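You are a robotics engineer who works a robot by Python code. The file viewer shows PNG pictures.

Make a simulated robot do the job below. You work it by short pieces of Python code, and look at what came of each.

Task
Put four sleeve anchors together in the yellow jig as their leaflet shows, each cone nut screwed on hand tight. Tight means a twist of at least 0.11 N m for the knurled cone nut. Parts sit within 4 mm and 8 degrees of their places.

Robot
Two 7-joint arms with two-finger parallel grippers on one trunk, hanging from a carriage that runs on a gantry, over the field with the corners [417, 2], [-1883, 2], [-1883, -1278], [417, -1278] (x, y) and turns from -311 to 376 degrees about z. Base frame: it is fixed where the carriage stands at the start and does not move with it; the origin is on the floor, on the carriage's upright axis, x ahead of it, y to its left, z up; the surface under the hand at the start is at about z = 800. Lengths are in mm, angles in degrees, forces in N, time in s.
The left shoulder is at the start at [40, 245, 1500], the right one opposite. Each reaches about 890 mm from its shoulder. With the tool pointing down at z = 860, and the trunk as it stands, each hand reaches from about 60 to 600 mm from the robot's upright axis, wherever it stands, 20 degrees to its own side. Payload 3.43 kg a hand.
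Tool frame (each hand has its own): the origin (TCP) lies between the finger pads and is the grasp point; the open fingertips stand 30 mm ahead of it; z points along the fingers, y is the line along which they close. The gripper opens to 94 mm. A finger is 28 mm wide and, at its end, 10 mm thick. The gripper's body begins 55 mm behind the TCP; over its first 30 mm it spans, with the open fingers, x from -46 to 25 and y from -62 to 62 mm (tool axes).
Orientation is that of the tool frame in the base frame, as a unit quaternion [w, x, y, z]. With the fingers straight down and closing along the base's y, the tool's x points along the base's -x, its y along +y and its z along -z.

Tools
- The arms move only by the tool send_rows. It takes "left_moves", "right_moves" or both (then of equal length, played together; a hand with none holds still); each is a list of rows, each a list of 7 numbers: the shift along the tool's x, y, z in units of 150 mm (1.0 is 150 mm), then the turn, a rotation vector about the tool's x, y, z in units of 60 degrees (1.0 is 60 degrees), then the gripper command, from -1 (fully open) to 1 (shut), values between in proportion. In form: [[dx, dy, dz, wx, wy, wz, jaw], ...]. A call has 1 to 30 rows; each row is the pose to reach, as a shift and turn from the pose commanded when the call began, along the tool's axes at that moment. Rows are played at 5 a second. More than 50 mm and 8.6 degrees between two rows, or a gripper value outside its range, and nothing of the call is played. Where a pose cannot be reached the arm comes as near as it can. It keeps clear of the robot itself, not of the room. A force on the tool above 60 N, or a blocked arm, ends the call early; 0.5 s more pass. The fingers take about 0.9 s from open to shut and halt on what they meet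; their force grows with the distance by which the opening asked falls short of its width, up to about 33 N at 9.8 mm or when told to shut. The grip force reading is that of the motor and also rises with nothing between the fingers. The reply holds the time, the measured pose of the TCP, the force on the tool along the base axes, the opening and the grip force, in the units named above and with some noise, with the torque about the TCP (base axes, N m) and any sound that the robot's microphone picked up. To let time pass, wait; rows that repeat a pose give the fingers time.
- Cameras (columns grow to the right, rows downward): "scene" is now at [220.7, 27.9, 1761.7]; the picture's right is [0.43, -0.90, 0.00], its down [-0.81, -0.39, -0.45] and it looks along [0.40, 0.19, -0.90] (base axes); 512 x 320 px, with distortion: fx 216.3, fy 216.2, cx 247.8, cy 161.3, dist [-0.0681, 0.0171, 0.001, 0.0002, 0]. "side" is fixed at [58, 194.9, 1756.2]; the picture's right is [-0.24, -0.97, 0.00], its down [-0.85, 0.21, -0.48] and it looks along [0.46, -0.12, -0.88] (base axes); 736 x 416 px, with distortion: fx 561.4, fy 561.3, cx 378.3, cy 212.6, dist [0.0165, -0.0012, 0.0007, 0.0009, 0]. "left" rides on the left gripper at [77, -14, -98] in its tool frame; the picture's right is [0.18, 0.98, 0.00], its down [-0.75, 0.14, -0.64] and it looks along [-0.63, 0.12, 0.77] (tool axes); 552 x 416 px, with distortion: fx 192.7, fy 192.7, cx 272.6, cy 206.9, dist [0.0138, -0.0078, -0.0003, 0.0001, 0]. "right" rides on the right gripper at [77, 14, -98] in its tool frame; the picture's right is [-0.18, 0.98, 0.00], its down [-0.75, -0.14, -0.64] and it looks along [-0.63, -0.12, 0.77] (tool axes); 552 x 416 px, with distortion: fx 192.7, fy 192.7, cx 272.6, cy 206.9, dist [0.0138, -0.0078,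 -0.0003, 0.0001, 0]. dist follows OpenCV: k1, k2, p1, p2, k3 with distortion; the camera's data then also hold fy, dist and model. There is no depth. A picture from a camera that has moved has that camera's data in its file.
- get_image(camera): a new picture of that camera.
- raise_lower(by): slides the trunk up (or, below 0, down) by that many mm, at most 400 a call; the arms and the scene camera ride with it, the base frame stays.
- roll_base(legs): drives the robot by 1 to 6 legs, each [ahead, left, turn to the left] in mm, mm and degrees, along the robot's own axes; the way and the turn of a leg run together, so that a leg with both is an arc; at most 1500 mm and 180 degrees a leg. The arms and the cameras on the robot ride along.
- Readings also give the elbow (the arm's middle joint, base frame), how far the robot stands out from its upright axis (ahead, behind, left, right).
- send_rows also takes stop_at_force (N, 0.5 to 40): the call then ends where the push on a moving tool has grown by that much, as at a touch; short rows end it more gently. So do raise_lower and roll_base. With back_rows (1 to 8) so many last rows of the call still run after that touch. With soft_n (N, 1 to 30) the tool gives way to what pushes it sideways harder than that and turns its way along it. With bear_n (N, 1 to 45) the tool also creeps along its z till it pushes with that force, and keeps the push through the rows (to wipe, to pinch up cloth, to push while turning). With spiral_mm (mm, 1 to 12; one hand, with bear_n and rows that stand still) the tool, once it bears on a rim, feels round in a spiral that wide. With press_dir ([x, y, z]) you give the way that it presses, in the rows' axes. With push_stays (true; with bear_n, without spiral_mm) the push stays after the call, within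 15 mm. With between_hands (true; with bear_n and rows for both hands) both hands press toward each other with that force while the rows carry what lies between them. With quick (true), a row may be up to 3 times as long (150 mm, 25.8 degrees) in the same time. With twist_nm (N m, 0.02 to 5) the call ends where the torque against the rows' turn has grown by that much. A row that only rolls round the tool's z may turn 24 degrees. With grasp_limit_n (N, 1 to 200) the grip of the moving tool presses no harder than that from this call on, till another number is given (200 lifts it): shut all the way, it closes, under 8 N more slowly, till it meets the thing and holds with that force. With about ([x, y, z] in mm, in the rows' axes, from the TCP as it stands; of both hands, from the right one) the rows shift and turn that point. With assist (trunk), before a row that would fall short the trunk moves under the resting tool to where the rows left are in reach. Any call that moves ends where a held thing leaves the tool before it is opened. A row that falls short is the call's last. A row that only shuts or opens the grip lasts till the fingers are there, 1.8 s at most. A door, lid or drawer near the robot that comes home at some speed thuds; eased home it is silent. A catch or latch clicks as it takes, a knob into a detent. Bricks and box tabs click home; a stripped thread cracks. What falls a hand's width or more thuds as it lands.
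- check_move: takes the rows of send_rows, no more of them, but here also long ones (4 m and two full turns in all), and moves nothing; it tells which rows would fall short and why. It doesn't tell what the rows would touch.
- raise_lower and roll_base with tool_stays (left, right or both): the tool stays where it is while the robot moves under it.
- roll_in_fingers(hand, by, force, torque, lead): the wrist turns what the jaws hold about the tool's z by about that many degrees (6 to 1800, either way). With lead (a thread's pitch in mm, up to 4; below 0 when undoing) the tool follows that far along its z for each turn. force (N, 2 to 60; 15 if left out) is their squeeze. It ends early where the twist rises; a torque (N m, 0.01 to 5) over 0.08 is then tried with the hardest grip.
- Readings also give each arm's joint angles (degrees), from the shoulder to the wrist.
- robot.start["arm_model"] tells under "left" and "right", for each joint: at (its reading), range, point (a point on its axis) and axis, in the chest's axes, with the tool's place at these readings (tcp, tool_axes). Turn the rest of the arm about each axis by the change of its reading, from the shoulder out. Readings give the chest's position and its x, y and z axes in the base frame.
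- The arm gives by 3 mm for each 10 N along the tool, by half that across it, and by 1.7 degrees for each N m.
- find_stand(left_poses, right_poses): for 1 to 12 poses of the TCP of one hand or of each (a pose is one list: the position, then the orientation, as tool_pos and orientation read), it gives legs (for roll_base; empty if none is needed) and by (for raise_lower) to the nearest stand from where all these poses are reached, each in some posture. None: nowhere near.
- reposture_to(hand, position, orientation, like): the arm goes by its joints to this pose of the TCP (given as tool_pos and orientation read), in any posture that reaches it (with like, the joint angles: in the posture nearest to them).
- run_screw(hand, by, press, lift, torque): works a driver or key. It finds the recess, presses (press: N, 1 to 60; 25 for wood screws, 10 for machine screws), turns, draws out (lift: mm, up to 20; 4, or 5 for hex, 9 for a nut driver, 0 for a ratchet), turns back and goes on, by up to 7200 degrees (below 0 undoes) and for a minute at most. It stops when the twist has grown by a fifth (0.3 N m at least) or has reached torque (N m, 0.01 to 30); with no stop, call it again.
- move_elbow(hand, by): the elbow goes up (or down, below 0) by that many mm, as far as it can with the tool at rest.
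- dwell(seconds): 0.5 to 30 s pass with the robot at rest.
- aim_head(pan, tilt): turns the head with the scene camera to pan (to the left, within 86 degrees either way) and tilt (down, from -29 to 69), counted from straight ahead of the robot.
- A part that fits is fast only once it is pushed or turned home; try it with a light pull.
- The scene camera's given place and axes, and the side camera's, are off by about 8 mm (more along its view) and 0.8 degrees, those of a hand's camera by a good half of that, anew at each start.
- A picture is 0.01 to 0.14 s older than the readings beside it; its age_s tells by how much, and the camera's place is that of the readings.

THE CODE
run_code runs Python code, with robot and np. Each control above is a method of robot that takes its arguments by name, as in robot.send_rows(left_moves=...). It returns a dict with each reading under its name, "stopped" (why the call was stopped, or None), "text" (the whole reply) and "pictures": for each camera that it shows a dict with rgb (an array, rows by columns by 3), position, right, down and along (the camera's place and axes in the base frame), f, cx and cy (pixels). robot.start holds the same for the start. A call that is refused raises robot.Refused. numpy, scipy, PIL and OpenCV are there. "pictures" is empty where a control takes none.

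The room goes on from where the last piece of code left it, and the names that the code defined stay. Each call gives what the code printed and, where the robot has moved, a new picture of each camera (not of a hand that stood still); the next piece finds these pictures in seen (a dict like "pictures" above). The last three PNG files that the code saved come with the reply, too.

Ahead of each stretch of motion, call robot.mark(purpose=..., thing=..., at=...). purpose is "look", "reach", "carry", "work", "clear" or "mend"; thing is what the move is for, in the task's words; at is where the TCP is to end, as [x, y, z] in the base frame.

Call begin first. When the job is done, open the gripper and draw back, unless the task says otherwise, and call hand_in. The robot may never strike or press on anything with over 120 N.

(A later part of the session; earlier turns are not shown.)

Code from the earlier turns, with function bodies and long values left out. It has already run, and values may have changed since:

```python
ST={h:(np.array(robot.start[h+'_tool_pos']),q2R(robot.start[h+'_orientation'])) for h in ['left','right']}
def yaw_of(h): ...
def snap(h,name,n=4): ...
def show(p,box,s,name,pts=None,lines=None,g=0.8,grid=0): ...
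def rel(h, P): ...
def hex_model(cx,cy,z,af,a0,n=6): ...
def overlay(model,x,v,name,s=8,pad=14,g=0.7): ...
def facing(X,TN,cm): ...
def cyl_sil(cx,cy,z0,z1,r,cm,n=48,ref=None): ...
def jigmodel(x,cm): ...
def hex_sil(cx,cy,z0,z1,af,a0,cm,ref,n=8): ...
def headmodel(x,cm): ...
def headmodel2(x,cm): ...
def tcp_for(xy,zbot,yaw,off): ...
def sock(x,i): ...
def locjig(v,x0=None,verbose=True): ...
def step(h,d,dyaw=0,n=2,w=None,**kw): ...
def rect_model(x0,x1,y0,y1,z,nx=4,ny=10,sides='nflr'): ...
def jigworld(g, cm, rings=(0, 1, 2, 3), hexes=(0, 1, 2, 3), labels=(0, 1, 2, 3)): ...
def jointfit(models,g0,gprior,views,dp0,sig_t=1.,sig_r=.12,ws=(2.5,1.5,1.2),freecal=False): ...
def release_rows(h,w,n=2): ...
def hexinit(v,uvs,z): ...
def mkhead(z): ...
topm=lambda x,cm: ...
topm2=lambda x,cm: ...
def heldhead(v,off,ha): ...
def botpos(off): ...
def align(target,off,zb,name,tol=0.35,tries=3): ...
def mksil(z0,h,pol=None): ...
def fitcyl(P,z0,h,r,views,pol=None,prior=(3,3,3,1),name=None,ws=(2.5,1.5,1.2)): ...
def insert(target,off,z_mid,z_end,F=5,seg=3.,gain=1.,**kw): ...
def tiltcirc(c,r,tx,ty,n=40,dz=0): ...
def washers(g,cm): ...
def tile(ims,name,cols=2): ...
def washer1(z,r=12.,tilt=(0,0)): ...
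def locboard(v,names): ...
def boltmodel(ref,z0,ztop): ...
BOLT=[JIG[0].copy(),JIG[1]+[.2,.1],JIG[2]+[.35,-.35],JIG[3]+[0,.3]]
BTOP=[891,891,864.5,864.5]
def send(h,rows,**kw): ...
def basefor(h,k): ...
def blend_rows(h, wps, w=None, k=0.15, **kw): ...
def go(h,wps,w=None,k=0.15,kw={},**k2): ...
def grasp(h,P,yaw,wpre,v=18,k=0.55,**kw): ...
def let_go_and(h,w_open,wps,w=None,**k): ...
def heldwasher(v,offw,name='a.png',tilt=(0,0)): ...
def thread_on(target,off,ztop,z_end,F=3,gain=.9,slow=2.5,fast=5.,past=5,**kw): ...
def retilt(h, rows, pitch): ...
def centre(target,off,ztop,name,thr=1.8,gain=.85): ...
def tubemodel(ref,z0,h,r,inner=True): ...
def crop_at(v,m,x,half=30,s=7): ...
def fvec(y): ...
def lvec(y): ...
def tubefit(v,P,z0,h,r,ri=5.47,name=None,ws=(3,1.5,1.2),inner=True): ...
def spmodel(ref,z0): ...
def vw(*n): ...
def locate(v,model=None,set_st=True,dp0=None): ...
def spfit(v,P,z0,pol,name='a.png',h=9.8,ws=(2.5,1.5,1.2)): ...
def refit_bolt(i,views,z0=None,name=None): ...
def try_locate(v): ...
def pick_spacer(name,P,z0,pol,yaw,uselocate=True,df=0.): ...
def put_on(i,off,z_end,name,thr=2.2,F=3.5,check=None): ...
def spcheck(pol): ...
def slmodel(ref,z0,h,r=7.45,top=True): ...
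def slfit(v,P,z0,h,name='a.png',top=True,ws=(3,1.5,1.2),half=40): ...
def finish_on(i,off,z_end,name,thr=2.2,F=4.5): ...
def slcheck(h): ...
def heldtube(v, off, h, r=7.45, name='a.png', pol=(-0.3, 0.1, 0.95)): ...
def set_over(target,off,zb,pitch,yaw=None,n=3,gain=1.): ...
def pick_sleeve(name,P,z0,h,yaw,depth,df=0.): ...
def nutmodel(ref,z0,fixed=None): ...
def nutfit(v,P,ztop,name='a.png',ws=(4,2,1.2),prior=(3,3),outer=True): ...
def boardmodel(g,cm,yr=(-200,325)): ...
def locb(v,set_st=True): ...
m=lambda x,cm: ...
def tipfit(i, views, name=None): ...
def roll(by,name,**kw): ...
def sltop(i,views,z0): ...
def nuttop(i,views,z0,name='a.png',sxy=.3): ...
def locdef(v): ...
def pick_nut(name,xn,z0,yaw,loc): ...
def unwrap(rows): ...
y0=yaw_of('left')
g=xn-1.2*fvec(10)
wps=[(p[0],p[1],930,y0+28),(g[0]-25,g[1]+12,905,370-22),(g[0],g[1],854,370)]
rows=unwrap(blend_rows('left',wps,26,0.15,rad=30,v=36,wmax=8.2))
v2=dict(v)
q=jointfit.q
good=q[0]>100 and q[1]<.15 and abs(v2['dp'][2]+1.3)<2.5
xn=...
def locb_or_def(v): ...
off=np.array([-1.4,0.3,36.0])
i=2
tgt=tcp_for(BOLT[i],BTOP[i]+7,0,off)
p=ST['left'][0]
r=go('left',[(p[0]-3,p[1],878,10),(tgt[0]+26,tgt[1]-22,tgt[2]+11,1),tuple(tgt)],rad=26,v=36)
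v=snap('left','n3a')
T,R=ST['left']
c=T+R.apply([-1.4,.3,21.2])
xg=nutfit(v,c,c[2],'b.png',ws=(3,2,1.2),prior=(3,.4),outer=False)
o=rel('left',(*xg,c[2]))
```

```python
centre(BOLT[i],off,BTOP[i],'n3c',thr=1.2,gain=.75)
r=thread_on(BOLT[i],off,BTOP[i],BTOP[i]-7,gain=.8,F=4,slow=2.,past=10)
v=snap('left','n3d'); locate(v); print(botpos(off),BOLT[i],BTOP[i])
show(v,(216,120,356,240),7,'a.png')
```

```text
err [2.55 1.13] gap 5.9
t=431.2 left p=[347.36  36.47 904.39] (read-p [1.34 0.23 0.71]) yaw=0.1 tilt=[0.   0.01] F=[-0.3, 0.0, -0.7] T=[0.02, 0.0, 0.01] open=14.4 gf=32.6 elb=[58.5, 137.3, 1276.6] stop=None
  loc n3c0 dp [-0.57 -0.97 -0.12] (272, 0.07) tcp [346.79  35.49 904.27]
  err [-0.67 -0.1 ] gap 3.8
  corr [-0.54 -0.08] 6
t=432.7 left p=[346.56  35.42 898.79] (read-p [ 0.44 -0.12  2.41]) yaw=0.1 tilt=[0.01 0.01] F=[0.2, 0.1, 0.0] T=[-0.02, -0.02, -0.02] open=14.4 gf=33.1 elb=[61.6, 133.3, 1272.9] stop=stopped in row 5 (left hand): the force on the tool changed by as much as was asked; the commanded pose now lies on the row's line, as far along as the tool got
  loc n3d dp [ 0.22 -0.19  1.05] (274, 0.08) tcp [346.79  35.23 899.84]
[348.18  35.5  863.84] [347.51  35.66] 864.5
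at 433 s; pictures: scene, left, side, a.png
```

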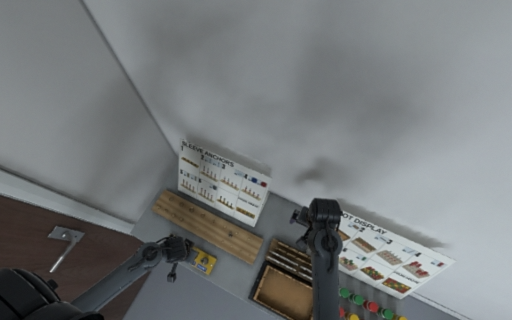

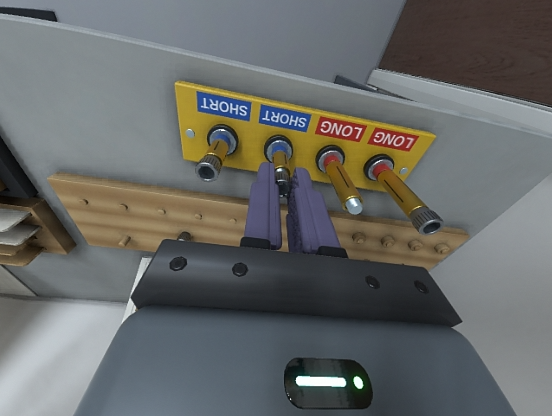

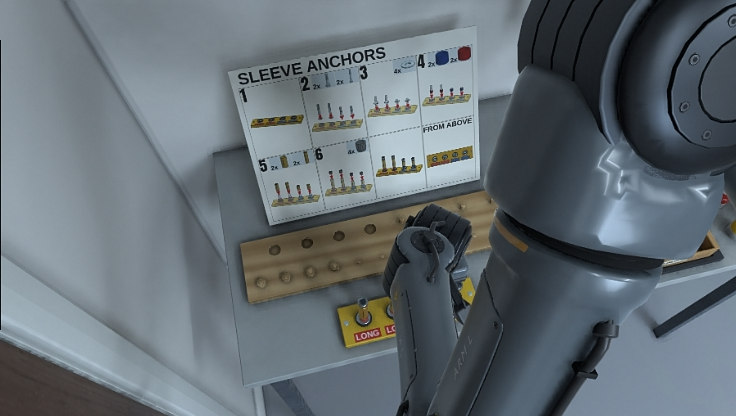

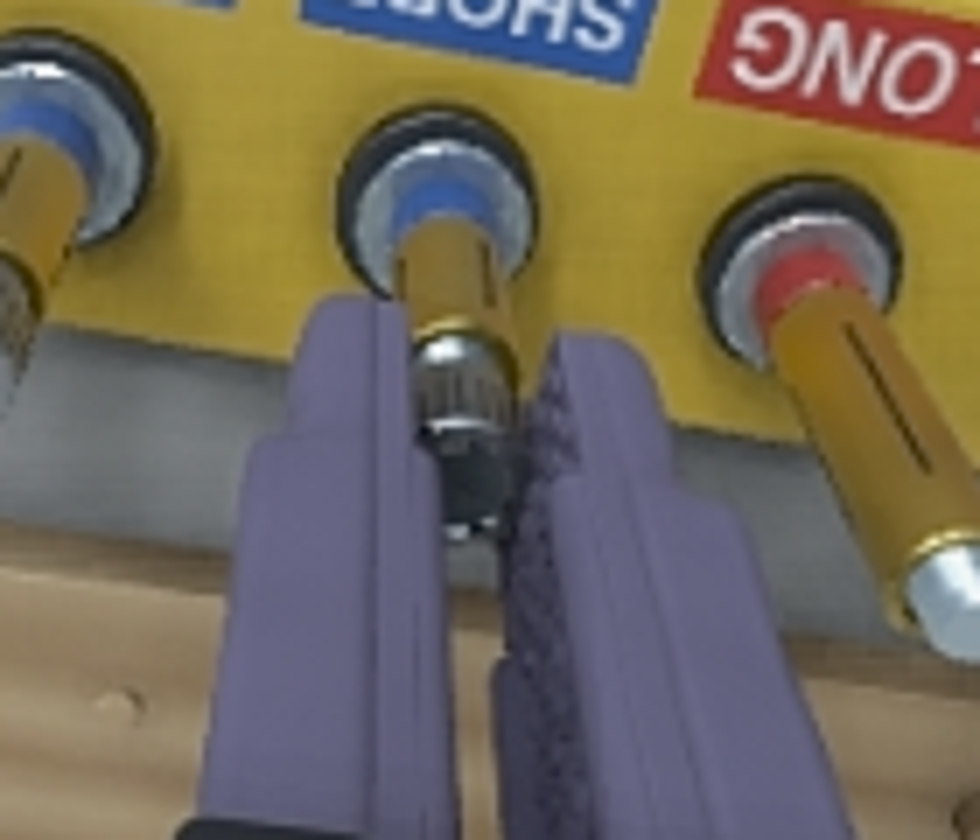

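```python
robot.mark(purpose='work',thing='cone nut',at=[346.6,35.3,897.0])
r,v=roll(1800,'n3r',torque=0.18)
x=nuttop(2,[v],873,'b.png')
show(v,(216,120,356,240),7,'a.png')
```

```text
t=491.4 left p=[346.82  35.3  894.42] (read-p [ 0.08 -1.2   1.58]) yaw=69.8 tilt=[-0.15 -0.07] F=[0.2, -0.5, -0.4] T=[0.02, 0.0, 0.03] open=23.7 gf=0.1 elb=[335.0, 269.2, 1353.9] stop=None
  >> ['fingers rolled: 1190.0', 'strokes: 7'] [32.8, 53.1, -106.9, 102.7, -25.7, -41.8, -171.5]
  loc n3r dp [ 0.54 -1.5   0.99] (151, 0.16) tcp [347.36  33.8  895.41]
  nut 2 top [345.19  35.66 871.79] d [-2.31  0.33]
at 491 s; pictures: scene, left, side, b.png, a.png
```

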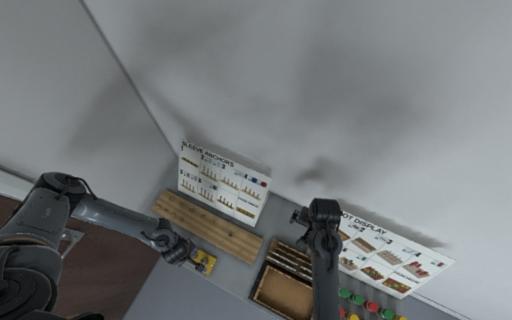

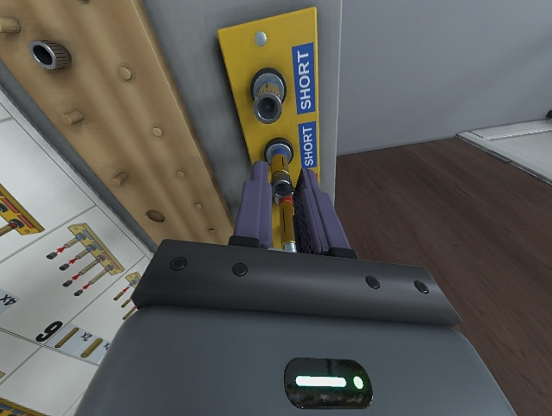

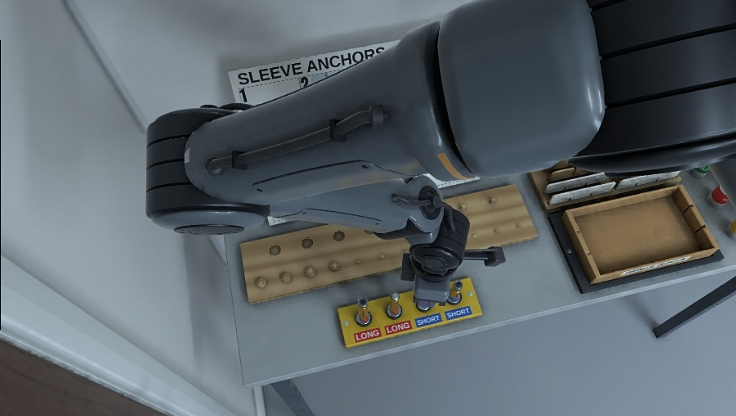

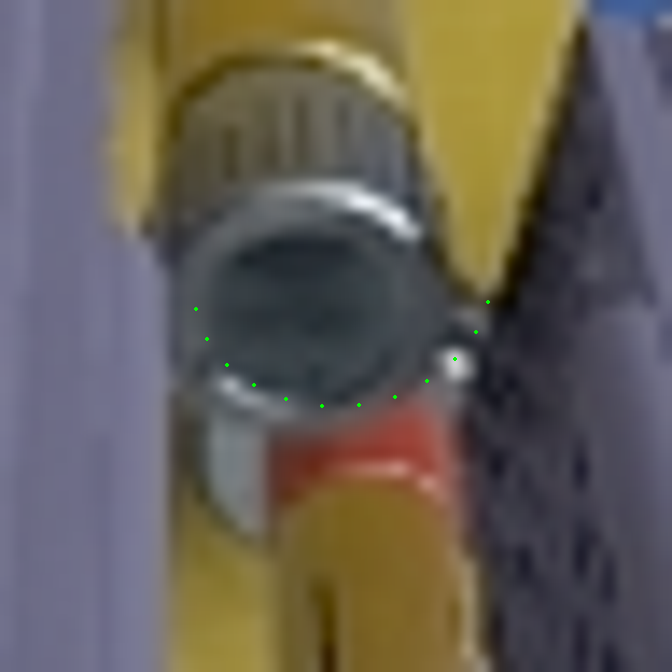

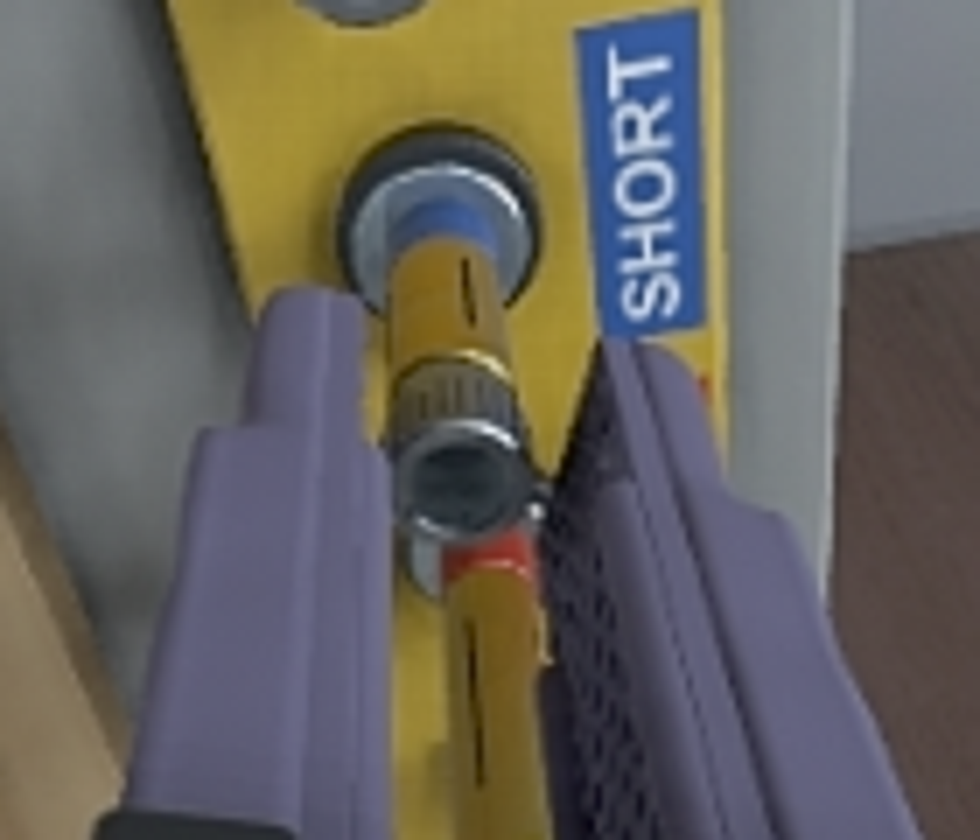

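```python
r,v=roll(900,'n3s',torque=0.18)
x=nuttop(2,[v],872.5,'b.png')
show(v,(216,120,356,240),7,'a.png')
```

```text
t=536.2 left p=[348.66  35.66 894.45] (read-p [-1.46 -0.36  0.85]) yaw=117.8 tilt=[-0.32 -0.14] F=[-0.2, 0.4, -0.6] T=[0.02, -0.01, -0.01] open=23.7 gf=0.1 elb=[303.7, 274.6, 1344.0] stop=the twist at the wrist rose to the torque asked for
  >> ['fingers rolled: 488.0', 'strokes: 5', 'stopped: the twist at the wrist rose to the torque asked for'] [22.5, 54.5, -93.4, 102.2, -27.5, -43.3, -130.2]
  loc n3s dp [-0.02 -1.02 -0.26] (172, 0.07) tcp [348.64  34.64 894.18]
  nut 2 top [347.49  35.63 873.47] d [-0.01  0.31]
at 536 s; pictures: scene, left, side, b.png, a.png
```

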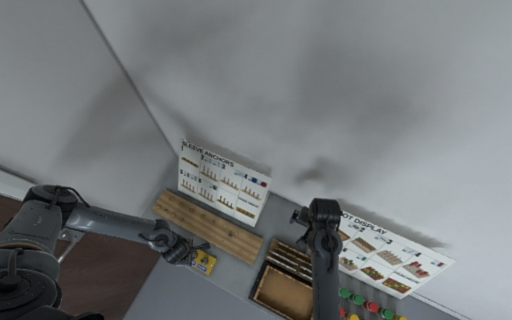

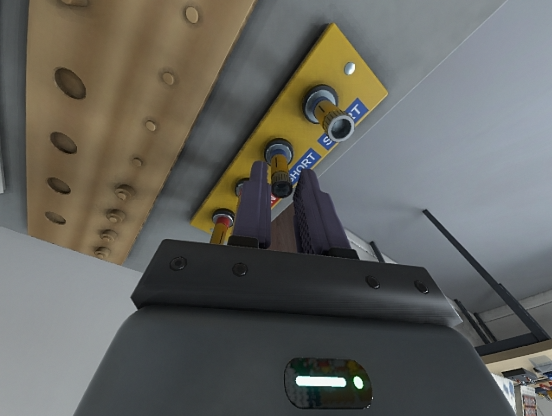

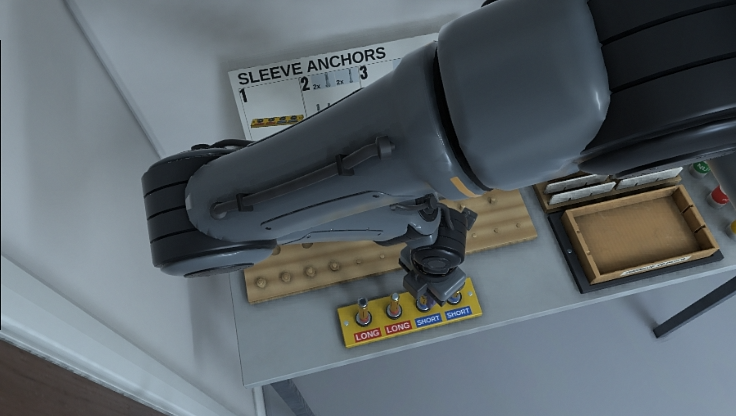

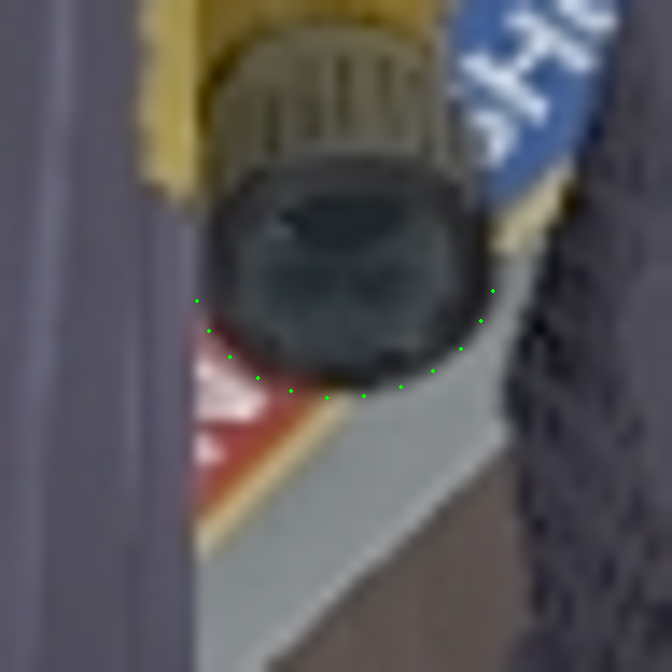

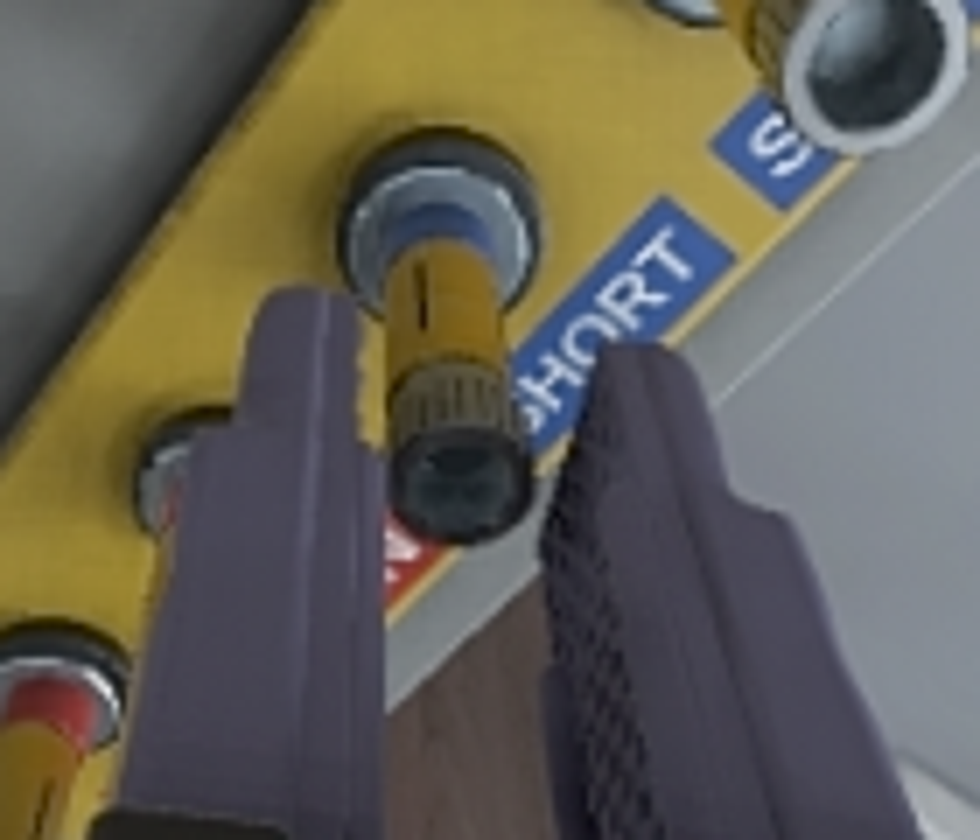

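```python
p=ST['left'][0]; y0=yaw_of('left'); print(p,y0)
xn=np.array([493.3,-68.2]); YW=-40; g=xn-1.2*fvec(YW)
wps=[(p[0],p[1],930,y0+34),(g[0]-16,g[1]+11,910,360+YW-28),(g[0],g[1],824.8+43,360+YW)]
rows=unwrap(blend_rows('left',wps,26,0.15,rad=30,v=36,wmax=8.2)); print(len(rows))
c=robot.check_move(left_moves=rows); print(c['text']); assert 'every row is in reach' in c['text']
robot.mark(purpose='reach',thing='cone nut',at=[float(g[0]),float(g[1]),850.0])
r=send('left',rows); print(r['left_joint angles'])
v=snap('left','n2h'); locb_or_def(v); print(ST['left'][0])
xn=nutfit(v,xn,824.8,'a.png',ws=(6,4,2,1.2)); print(xn, rel('left',(*xn,824.8)))
show(v,(176,100,396,260),5,'b.png')
```

```text
[348.64  34.64 894.18] 117.78818052543922
27
every row is in reach
t=542.1 left p=[491.78 -67.62 865.98] (read-p [-0.18  0.52  0.52]) yaw=-39.8 tilt=[0.25 0.13] F=[0.3, 1.0, 0.5] T=[-0.03, 0.02, 0.02] open=24.7 gf=0.1 elb=[249.0, 120.5, 1229.2] stop=None
[1.4, 20.8, -36.6, 78.4, -38.6, -61.5, 33.5]
  loc n2h dp [ 0.99  0.   -2.35] (68, 0.07) tcp [492.77 -67.62 863.63]
  (default)
[491.78 -67.62 864.68]
  fit [493.63 -67.23] n 47 med 0.19
[493.63 -67.23] [-1.35  1.41 39.88]
at 542 s; pictures: scene, left, side, a.png, b.png
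```

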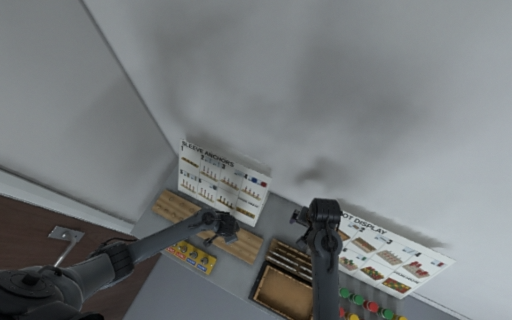

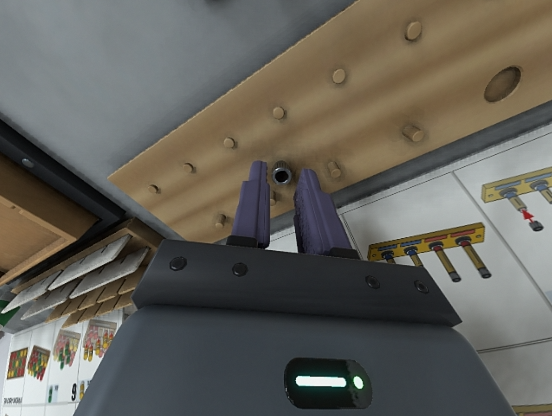

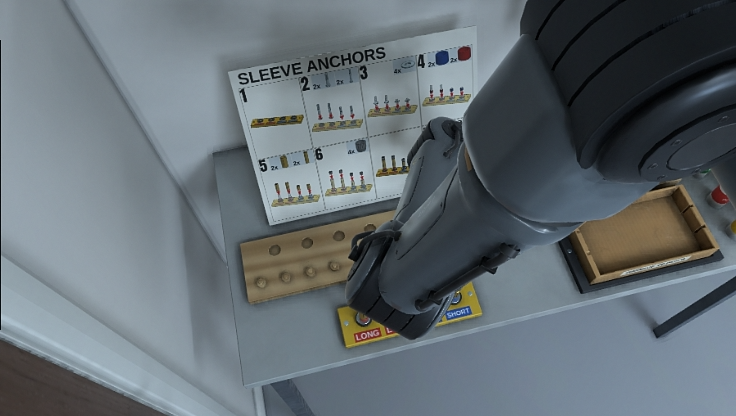

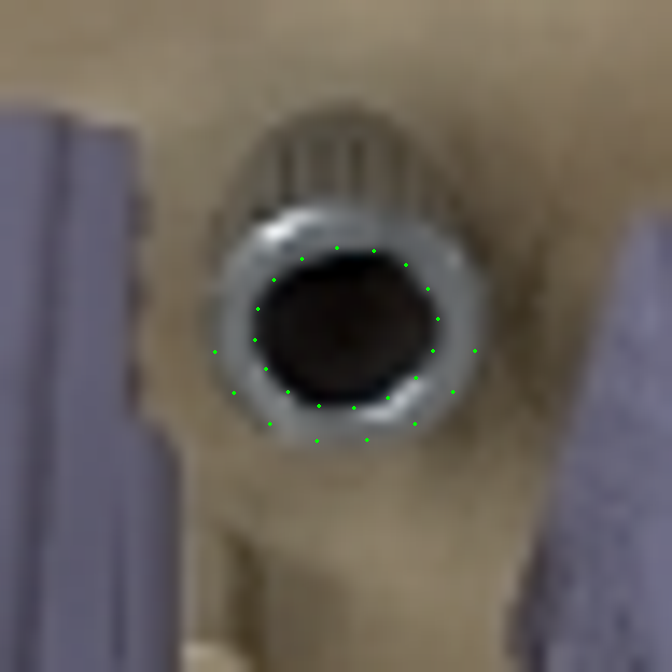

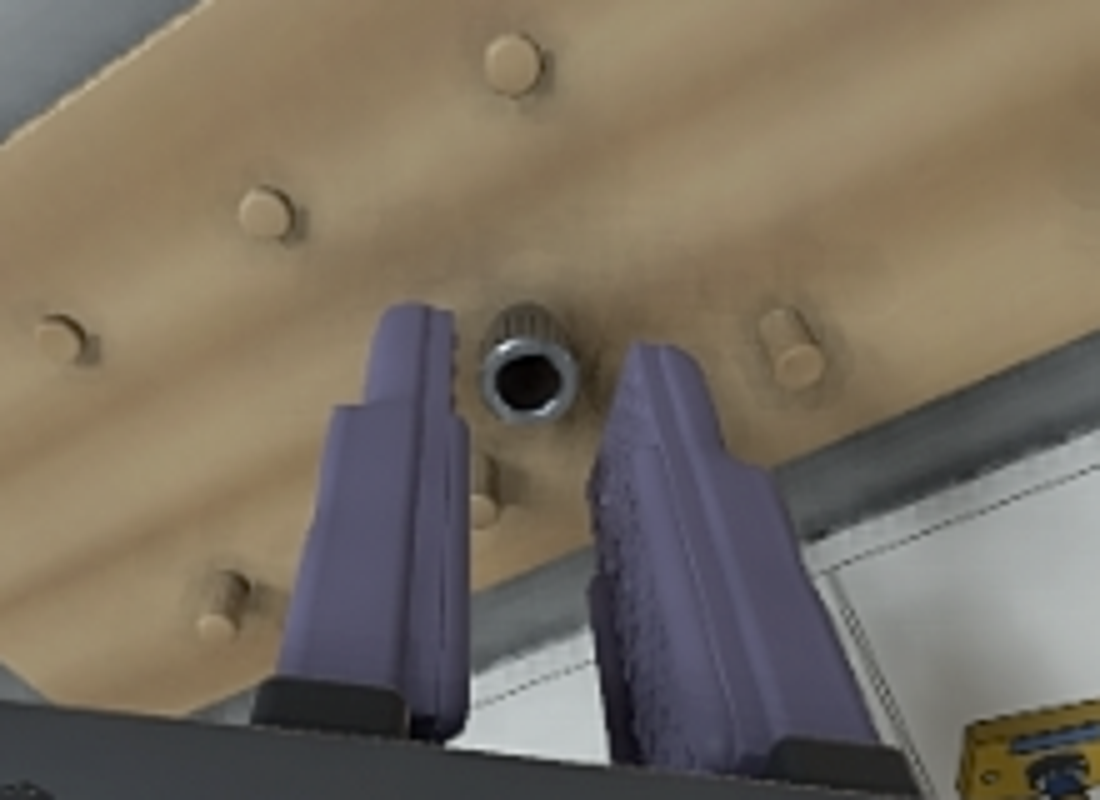

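```python
def locb_or_def(v):
    locb(v)
    if jointfit.q[0]<50 or jointfit.q[1]>.15 or abs(v['dp'][2]+1.3)>2.5: v.pop('dp'); locdef(v); print('  (default)')
v.pop('dp'); locb_or_def(v); xn=nutfit(v,xn,824.8,None); print(xn,rel('left',(*xn,824.8)))
ot=pick_nut('n2',xn,810.0,YW,locb_or_def)
```

```text
loc n2h dp [ 0.99  0.   -2.35] (68, 0.07) tcp [492.77 -67.62 863.63]
  fit [494.05 -67.02] n 47 med 0.13
[494.05 -67.02] [-0.75  1.25 38.83]
t=543.4 left p=[491.86 -66.58 853.8 ] (read-p [0.84 0.88 1.9 ]) yaw=-40.3 tilt=[0.13 0.18] F=[0.7, -0.3, -0.3] T=[-0.01, -0.02, 0.0] open=22.8 gf=0.0 elb=[261.2, 117.4, 1226.5] stop=None
  loc n2m dp [ 0.01  0.   -0.61] (51, 0.06) tcp [491.88 -66.58 853.19]
  fit [493.83 -68.33] n 34 med 0.19
  rel [-2.71 -0.04 28.38]
t=544.8 left p=[492.2  -68.44 848.84] (read-p [0.4  0.04 0.76]) yaw=-40.3 tilt=[0.09 0.17] F=[0.0, -0.3, 0.7] T=[-0.01, 0.0, 0.0] open=14.5 gf=33.0 elb=[260.9, 114.1, 1232.3] stop=None
  loc n2g dp [ 1.96 -0.   -3.09] (60, 0.08) tcp [494.15 -68.44 845.75]
  fit [493.41 -67.91] n 19 med 0.19
  nut top in hand [ 0.85 -0.05 20.95] before closing [ 0.26 -0.1  20.95]
at 545 s; pictures: scene, left, side, a.png
```

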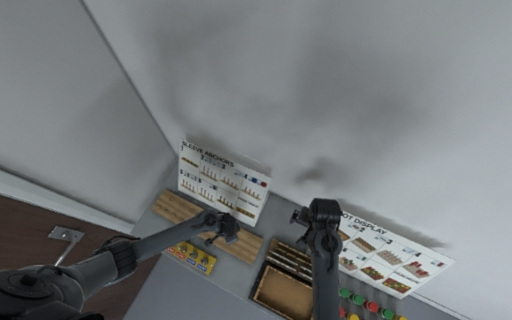

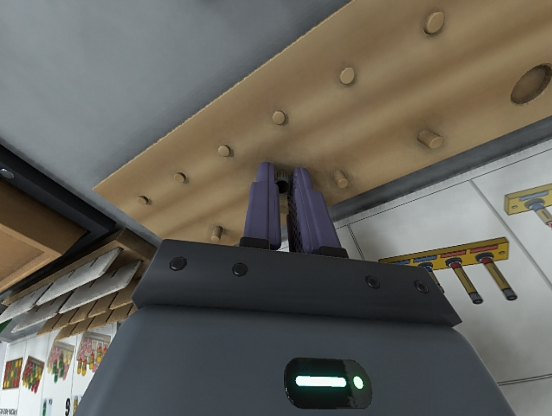

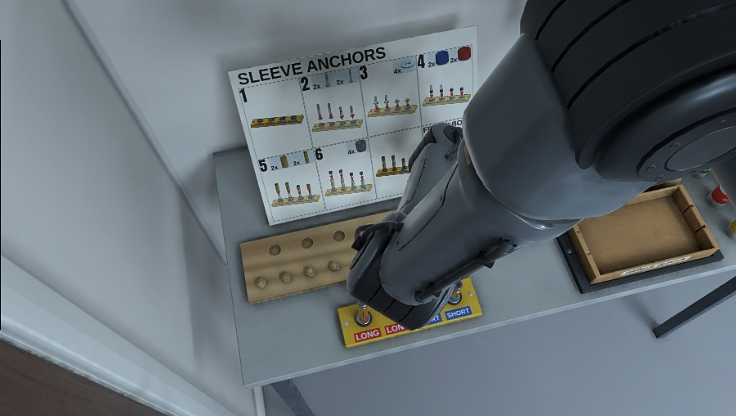

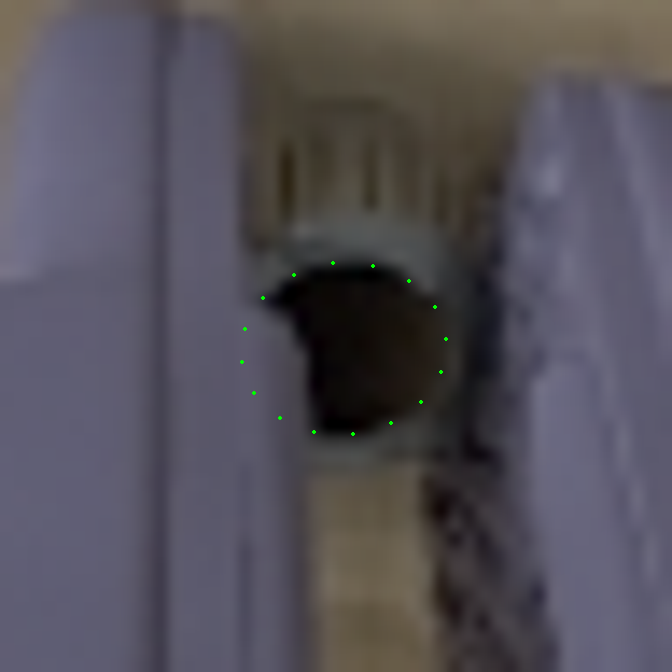

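```python
off=np.array([0.4,0.3,36.5]); i=1
tgt=tcp_for(BOLT[i],BTOP[i]+7,0,off); print(tgt)
robot.mark(purpose='carry',thing='cone nut',at=[float(x) for x in tgt[:3]])
p=ST['left'][0]
r=go('left',[(p[0]-2,p[1]+2,895,-38),(tgt[0]+24,tgt[1]-24,tgt[2]+11,-3),tuple(tgt)],rad=26,v=36)
v=snap('left','n2a'); locate(v); print(botpos(off),BOLT[i], r['left_joint angles'])
T,R=ST['left']; c=T+R.apply([0.4,.3,21.7])
xg=nutfit(v,c,c[2],'b.png',ws=(3,2,1.2),prior=(3,.4),outer=False); o=rel('left',(*xg,c[2])); print('in hand',o)
show(v,(216,120,356,240),7,'a.png')
```

```text
[348.23  89.9  934.5    0.  ]
t=547.3 left p=[348.08  88.92 934.43] (read-p [-0.68 -0.02  0.07]) yaw=-0.1 tilt=[-0.08 -0.26] F=[-0.4, -0.5, 0.3] T=[0.02, 0.02, 0.04] open=14.5 gf=33.2 elb=[61.4, 179.8, 1296.4] stop=None
  loc n2a dp [-1.29  1.01 -0.22] (276, 0.07) tcp [346.79  89.92 934.21]
[346.55  90.13 897.71] [347.83  90.2 ] [-37.6, 28.4, -0.5, 108.1, -45.1, -58.3, 59.4]
  fit [345.31  88.55] n 15 med 0.32
in hand [ 1.57 -1.32 21.7 ]
at 547 s; pictures: scene, left, side, b.png, a.png
```

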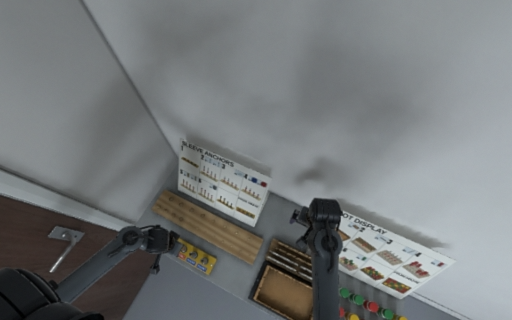

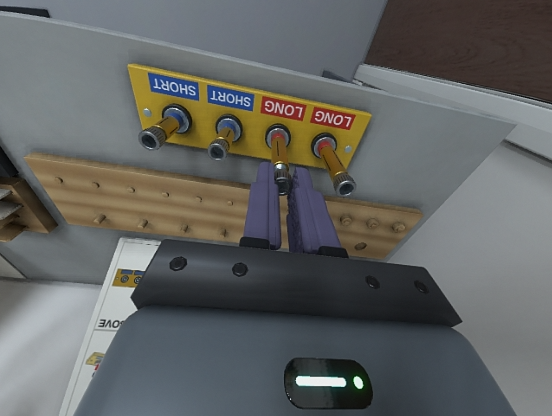

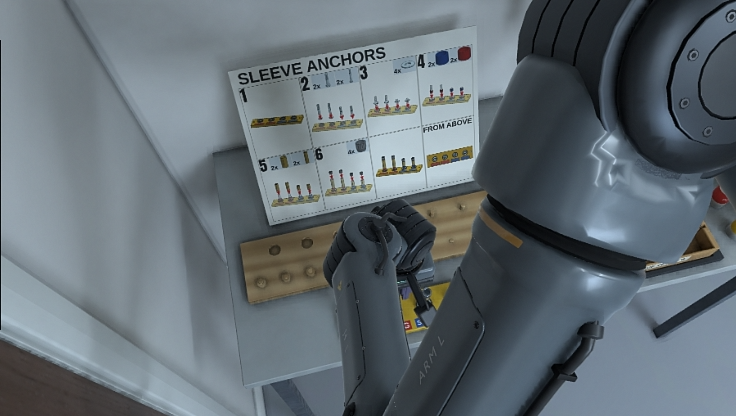

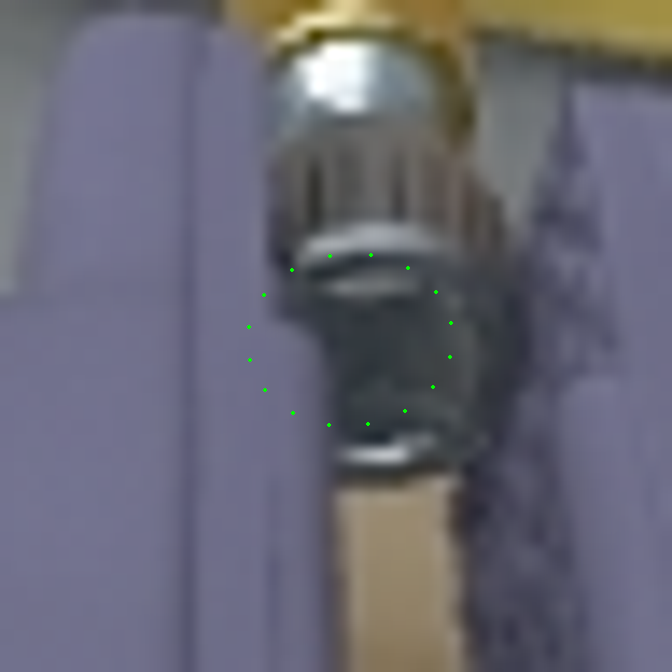

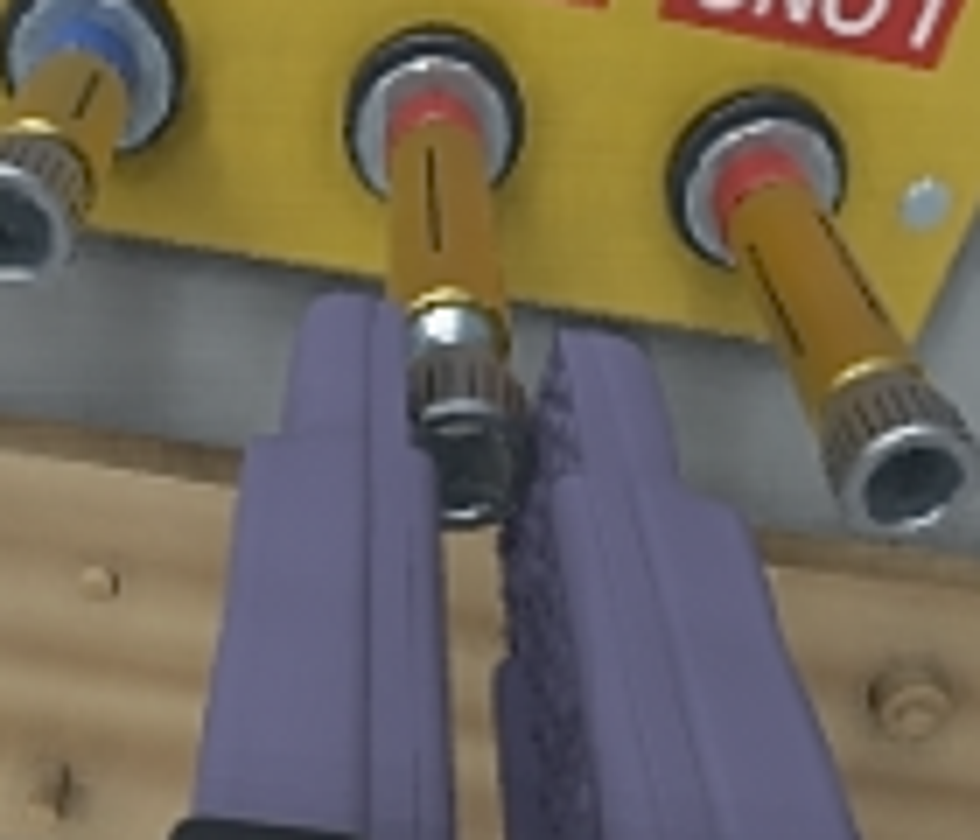

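```python
off=np.array([-0.1,0.3,36.8])
r=thread_on(BOLT[i],off,BTOP[i],BTOP[i]-7,gain=.6,F=4,slow=2.,past=10)
v=snap('left','n2d'); locate(v); print(botpos(off),BOLT[i],BTOP[i], 'axis',botpos(np.array([-1.35,.45,30])))
show(v,(216,120,356,240),7,'a.png')
```

```text
corr [0.47 0.04] 6
t=548.6 left p=[347.12  91.21 926.95] (read-p [ 1.78 -0.81  1.55]) yaw=-0.1 tilt=[-0.06 -0.12] F=[-0.3, -0.5, 0.5] T=[0.04, 0.0, -0.02] open=14.5 gf=33.1 elb=[63.4, 175.9, 1295.0] stop=stopped in row 4 (left hand): the force on the tool changed by as much as was asked; the commanded pose now lies on the row's line, as far along as the tool got
  loc n2d dp [ 0.15 -0.75  1.02] (273, 0.08) tcp [347.27  90.46 927.97]
[347.45  90.68 891.17] [347.83  90.2 ] 891 axis [348.69  90.85 897.97]
at 549 s; pictures: scene, left, side, a.png
```

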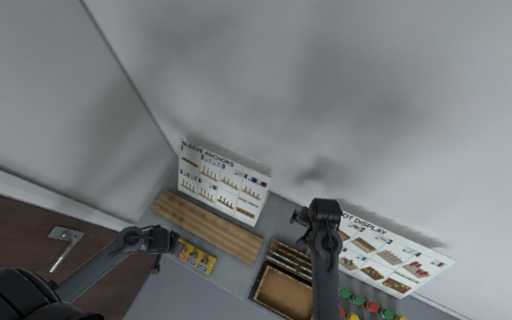

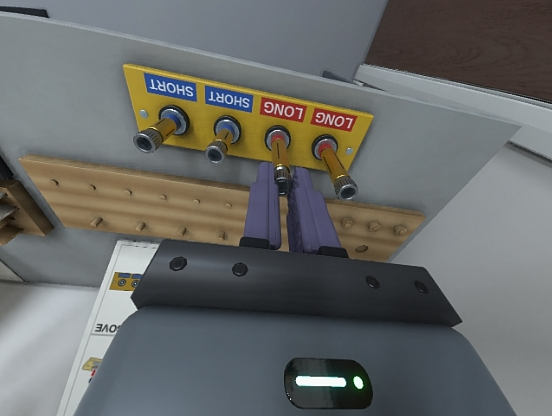

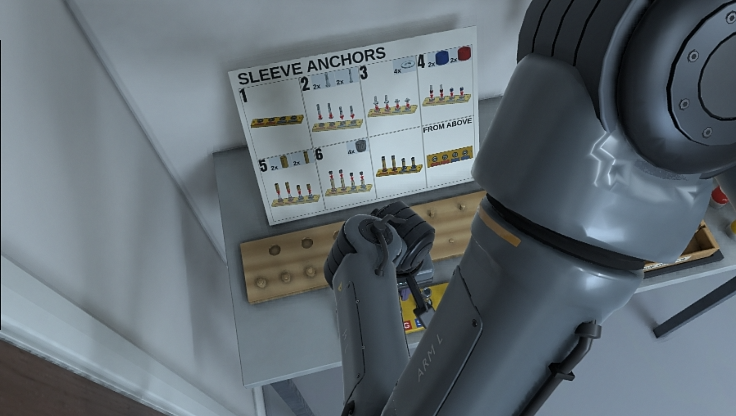

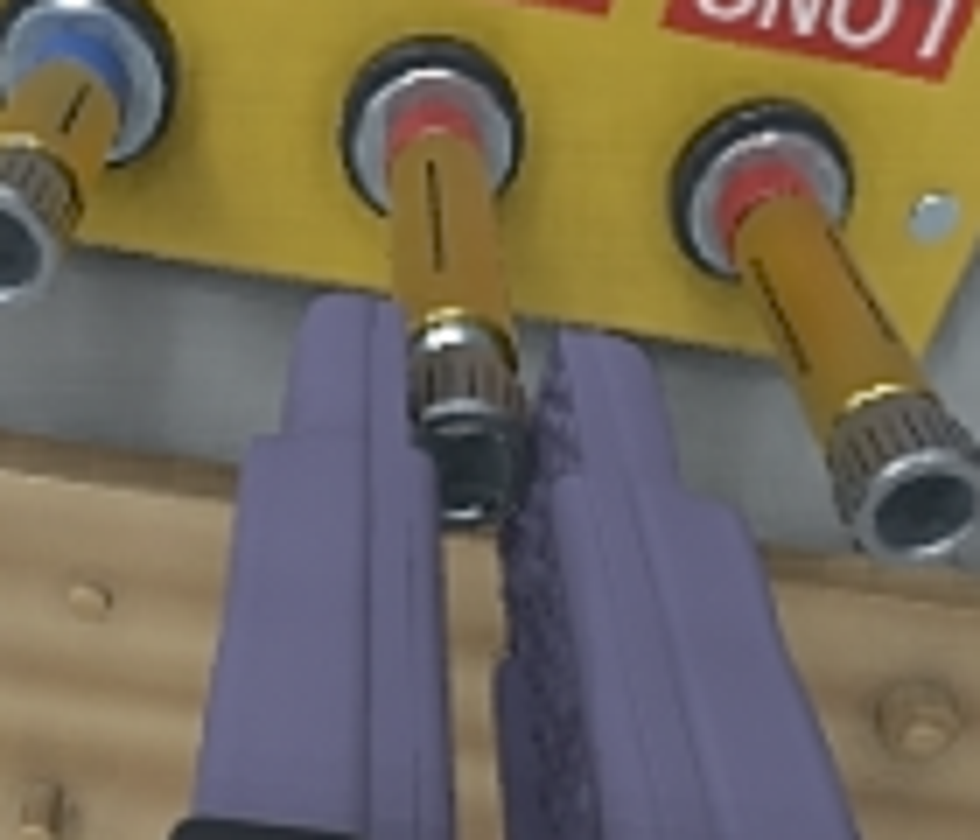

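```python
robot.mark(purpose='work',thing='cone nut',at=[347.3,90.4,924.0])
r,v=roll(1800,'n2r',torque=0.18)
x=nuttop(1,[v],900,'b.png')
show(v,(216,120,356,240),7,'a.png')
```

```text
t=606.9 left p=[346.4   88.88 923.03] (read-p [1.5  0.52 1.47]) yaw=100.3 tilt=[-1.28  0.06] F=[-0.8, 0.4, 0.4] T=[0.01, 0.0, 0.0] open=24.4 gf=0.1 elb=[258.0, 310.0, 1385.0] stop=None
  >> ['fingers rolled: 1160.0', 'strokes: 7'] [11.2, 64.5, -77.8, 107.2, -29.4, -39.1, -155.2]
  loc n2r dp [2.37 0.71 1.  ] (200, 0.08) tcp [348.78  89.59 924.03]
  nut 1 top [347.81  90.19 901.56] d [ 0.31 -0.08]
at 607 s; pictures: scene, left, side, b.png, a.png
```

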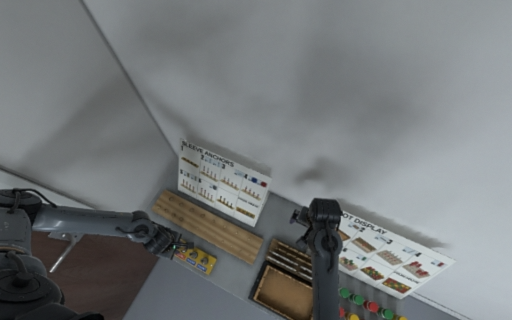

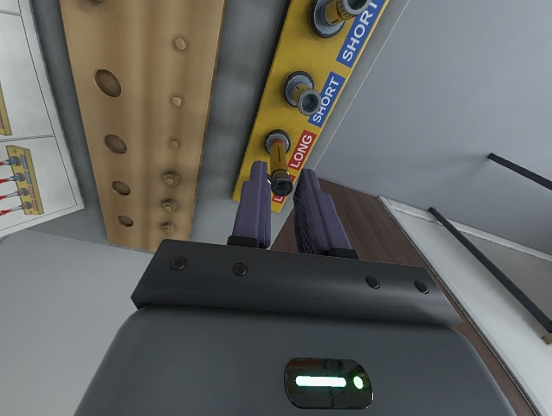

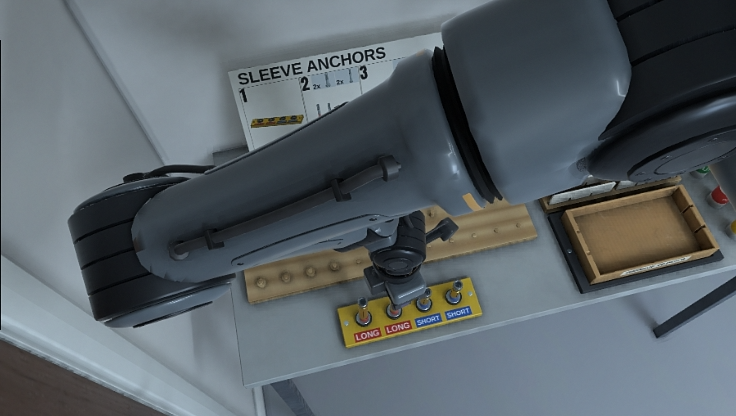

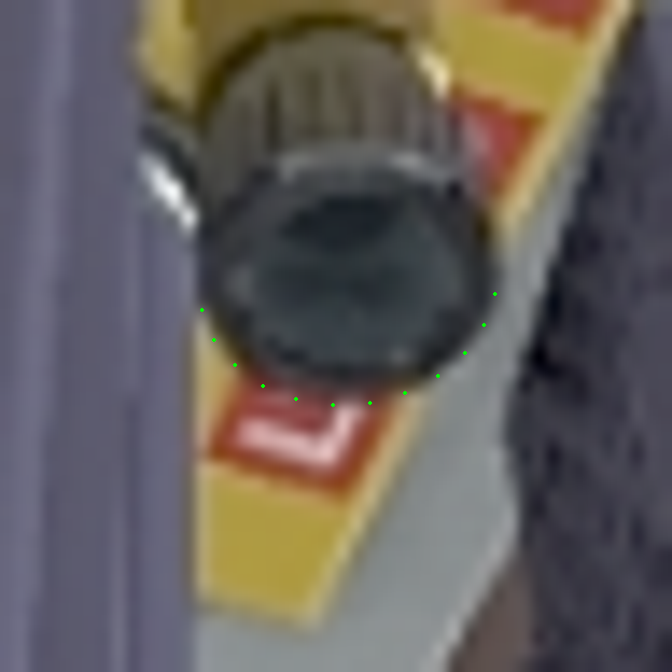

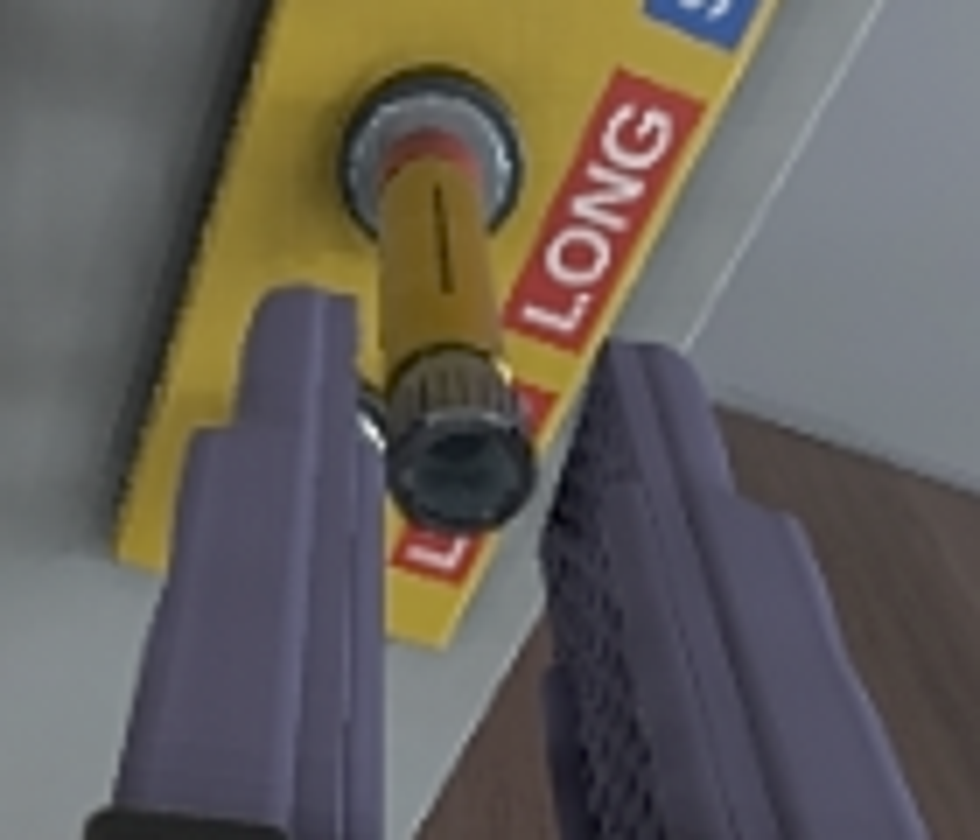

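```python
r,v=roll(1000,'n2s',torque=0.18)
x=nuttop(1,[v],899.5,'b.png')
show(v,(216,120,356,240),7,'a.png')
```

```text
t=667.8 left p=[348.66  89.7  919.84] (read-p [ 1.14 -0.6   1.06]) yaw=99.7 tilt=[-1.31  0.39] F=[-0.1, 0.4, 0.0] T=[0.0, 0.03, -0.04] open=24.1 gf=0.1 elb=[265.0, 307.2, 1380.8] stop=None
  >> ['fingers rolled: 900.0', 'strokes: 6'] [13.1, 64.2, -79.8, 106.4, -29.5, -38.5, -155.0]
  loc n2s dp [1.46 0.42 1.09] (196, 0.08) tcp [350.12  90.12 920.93]
  nut 1 top [347.87  90.22 900.04] d [ 0.37 -0.05]
at 668 s; pictures: scene, side, b.png, a.png
```

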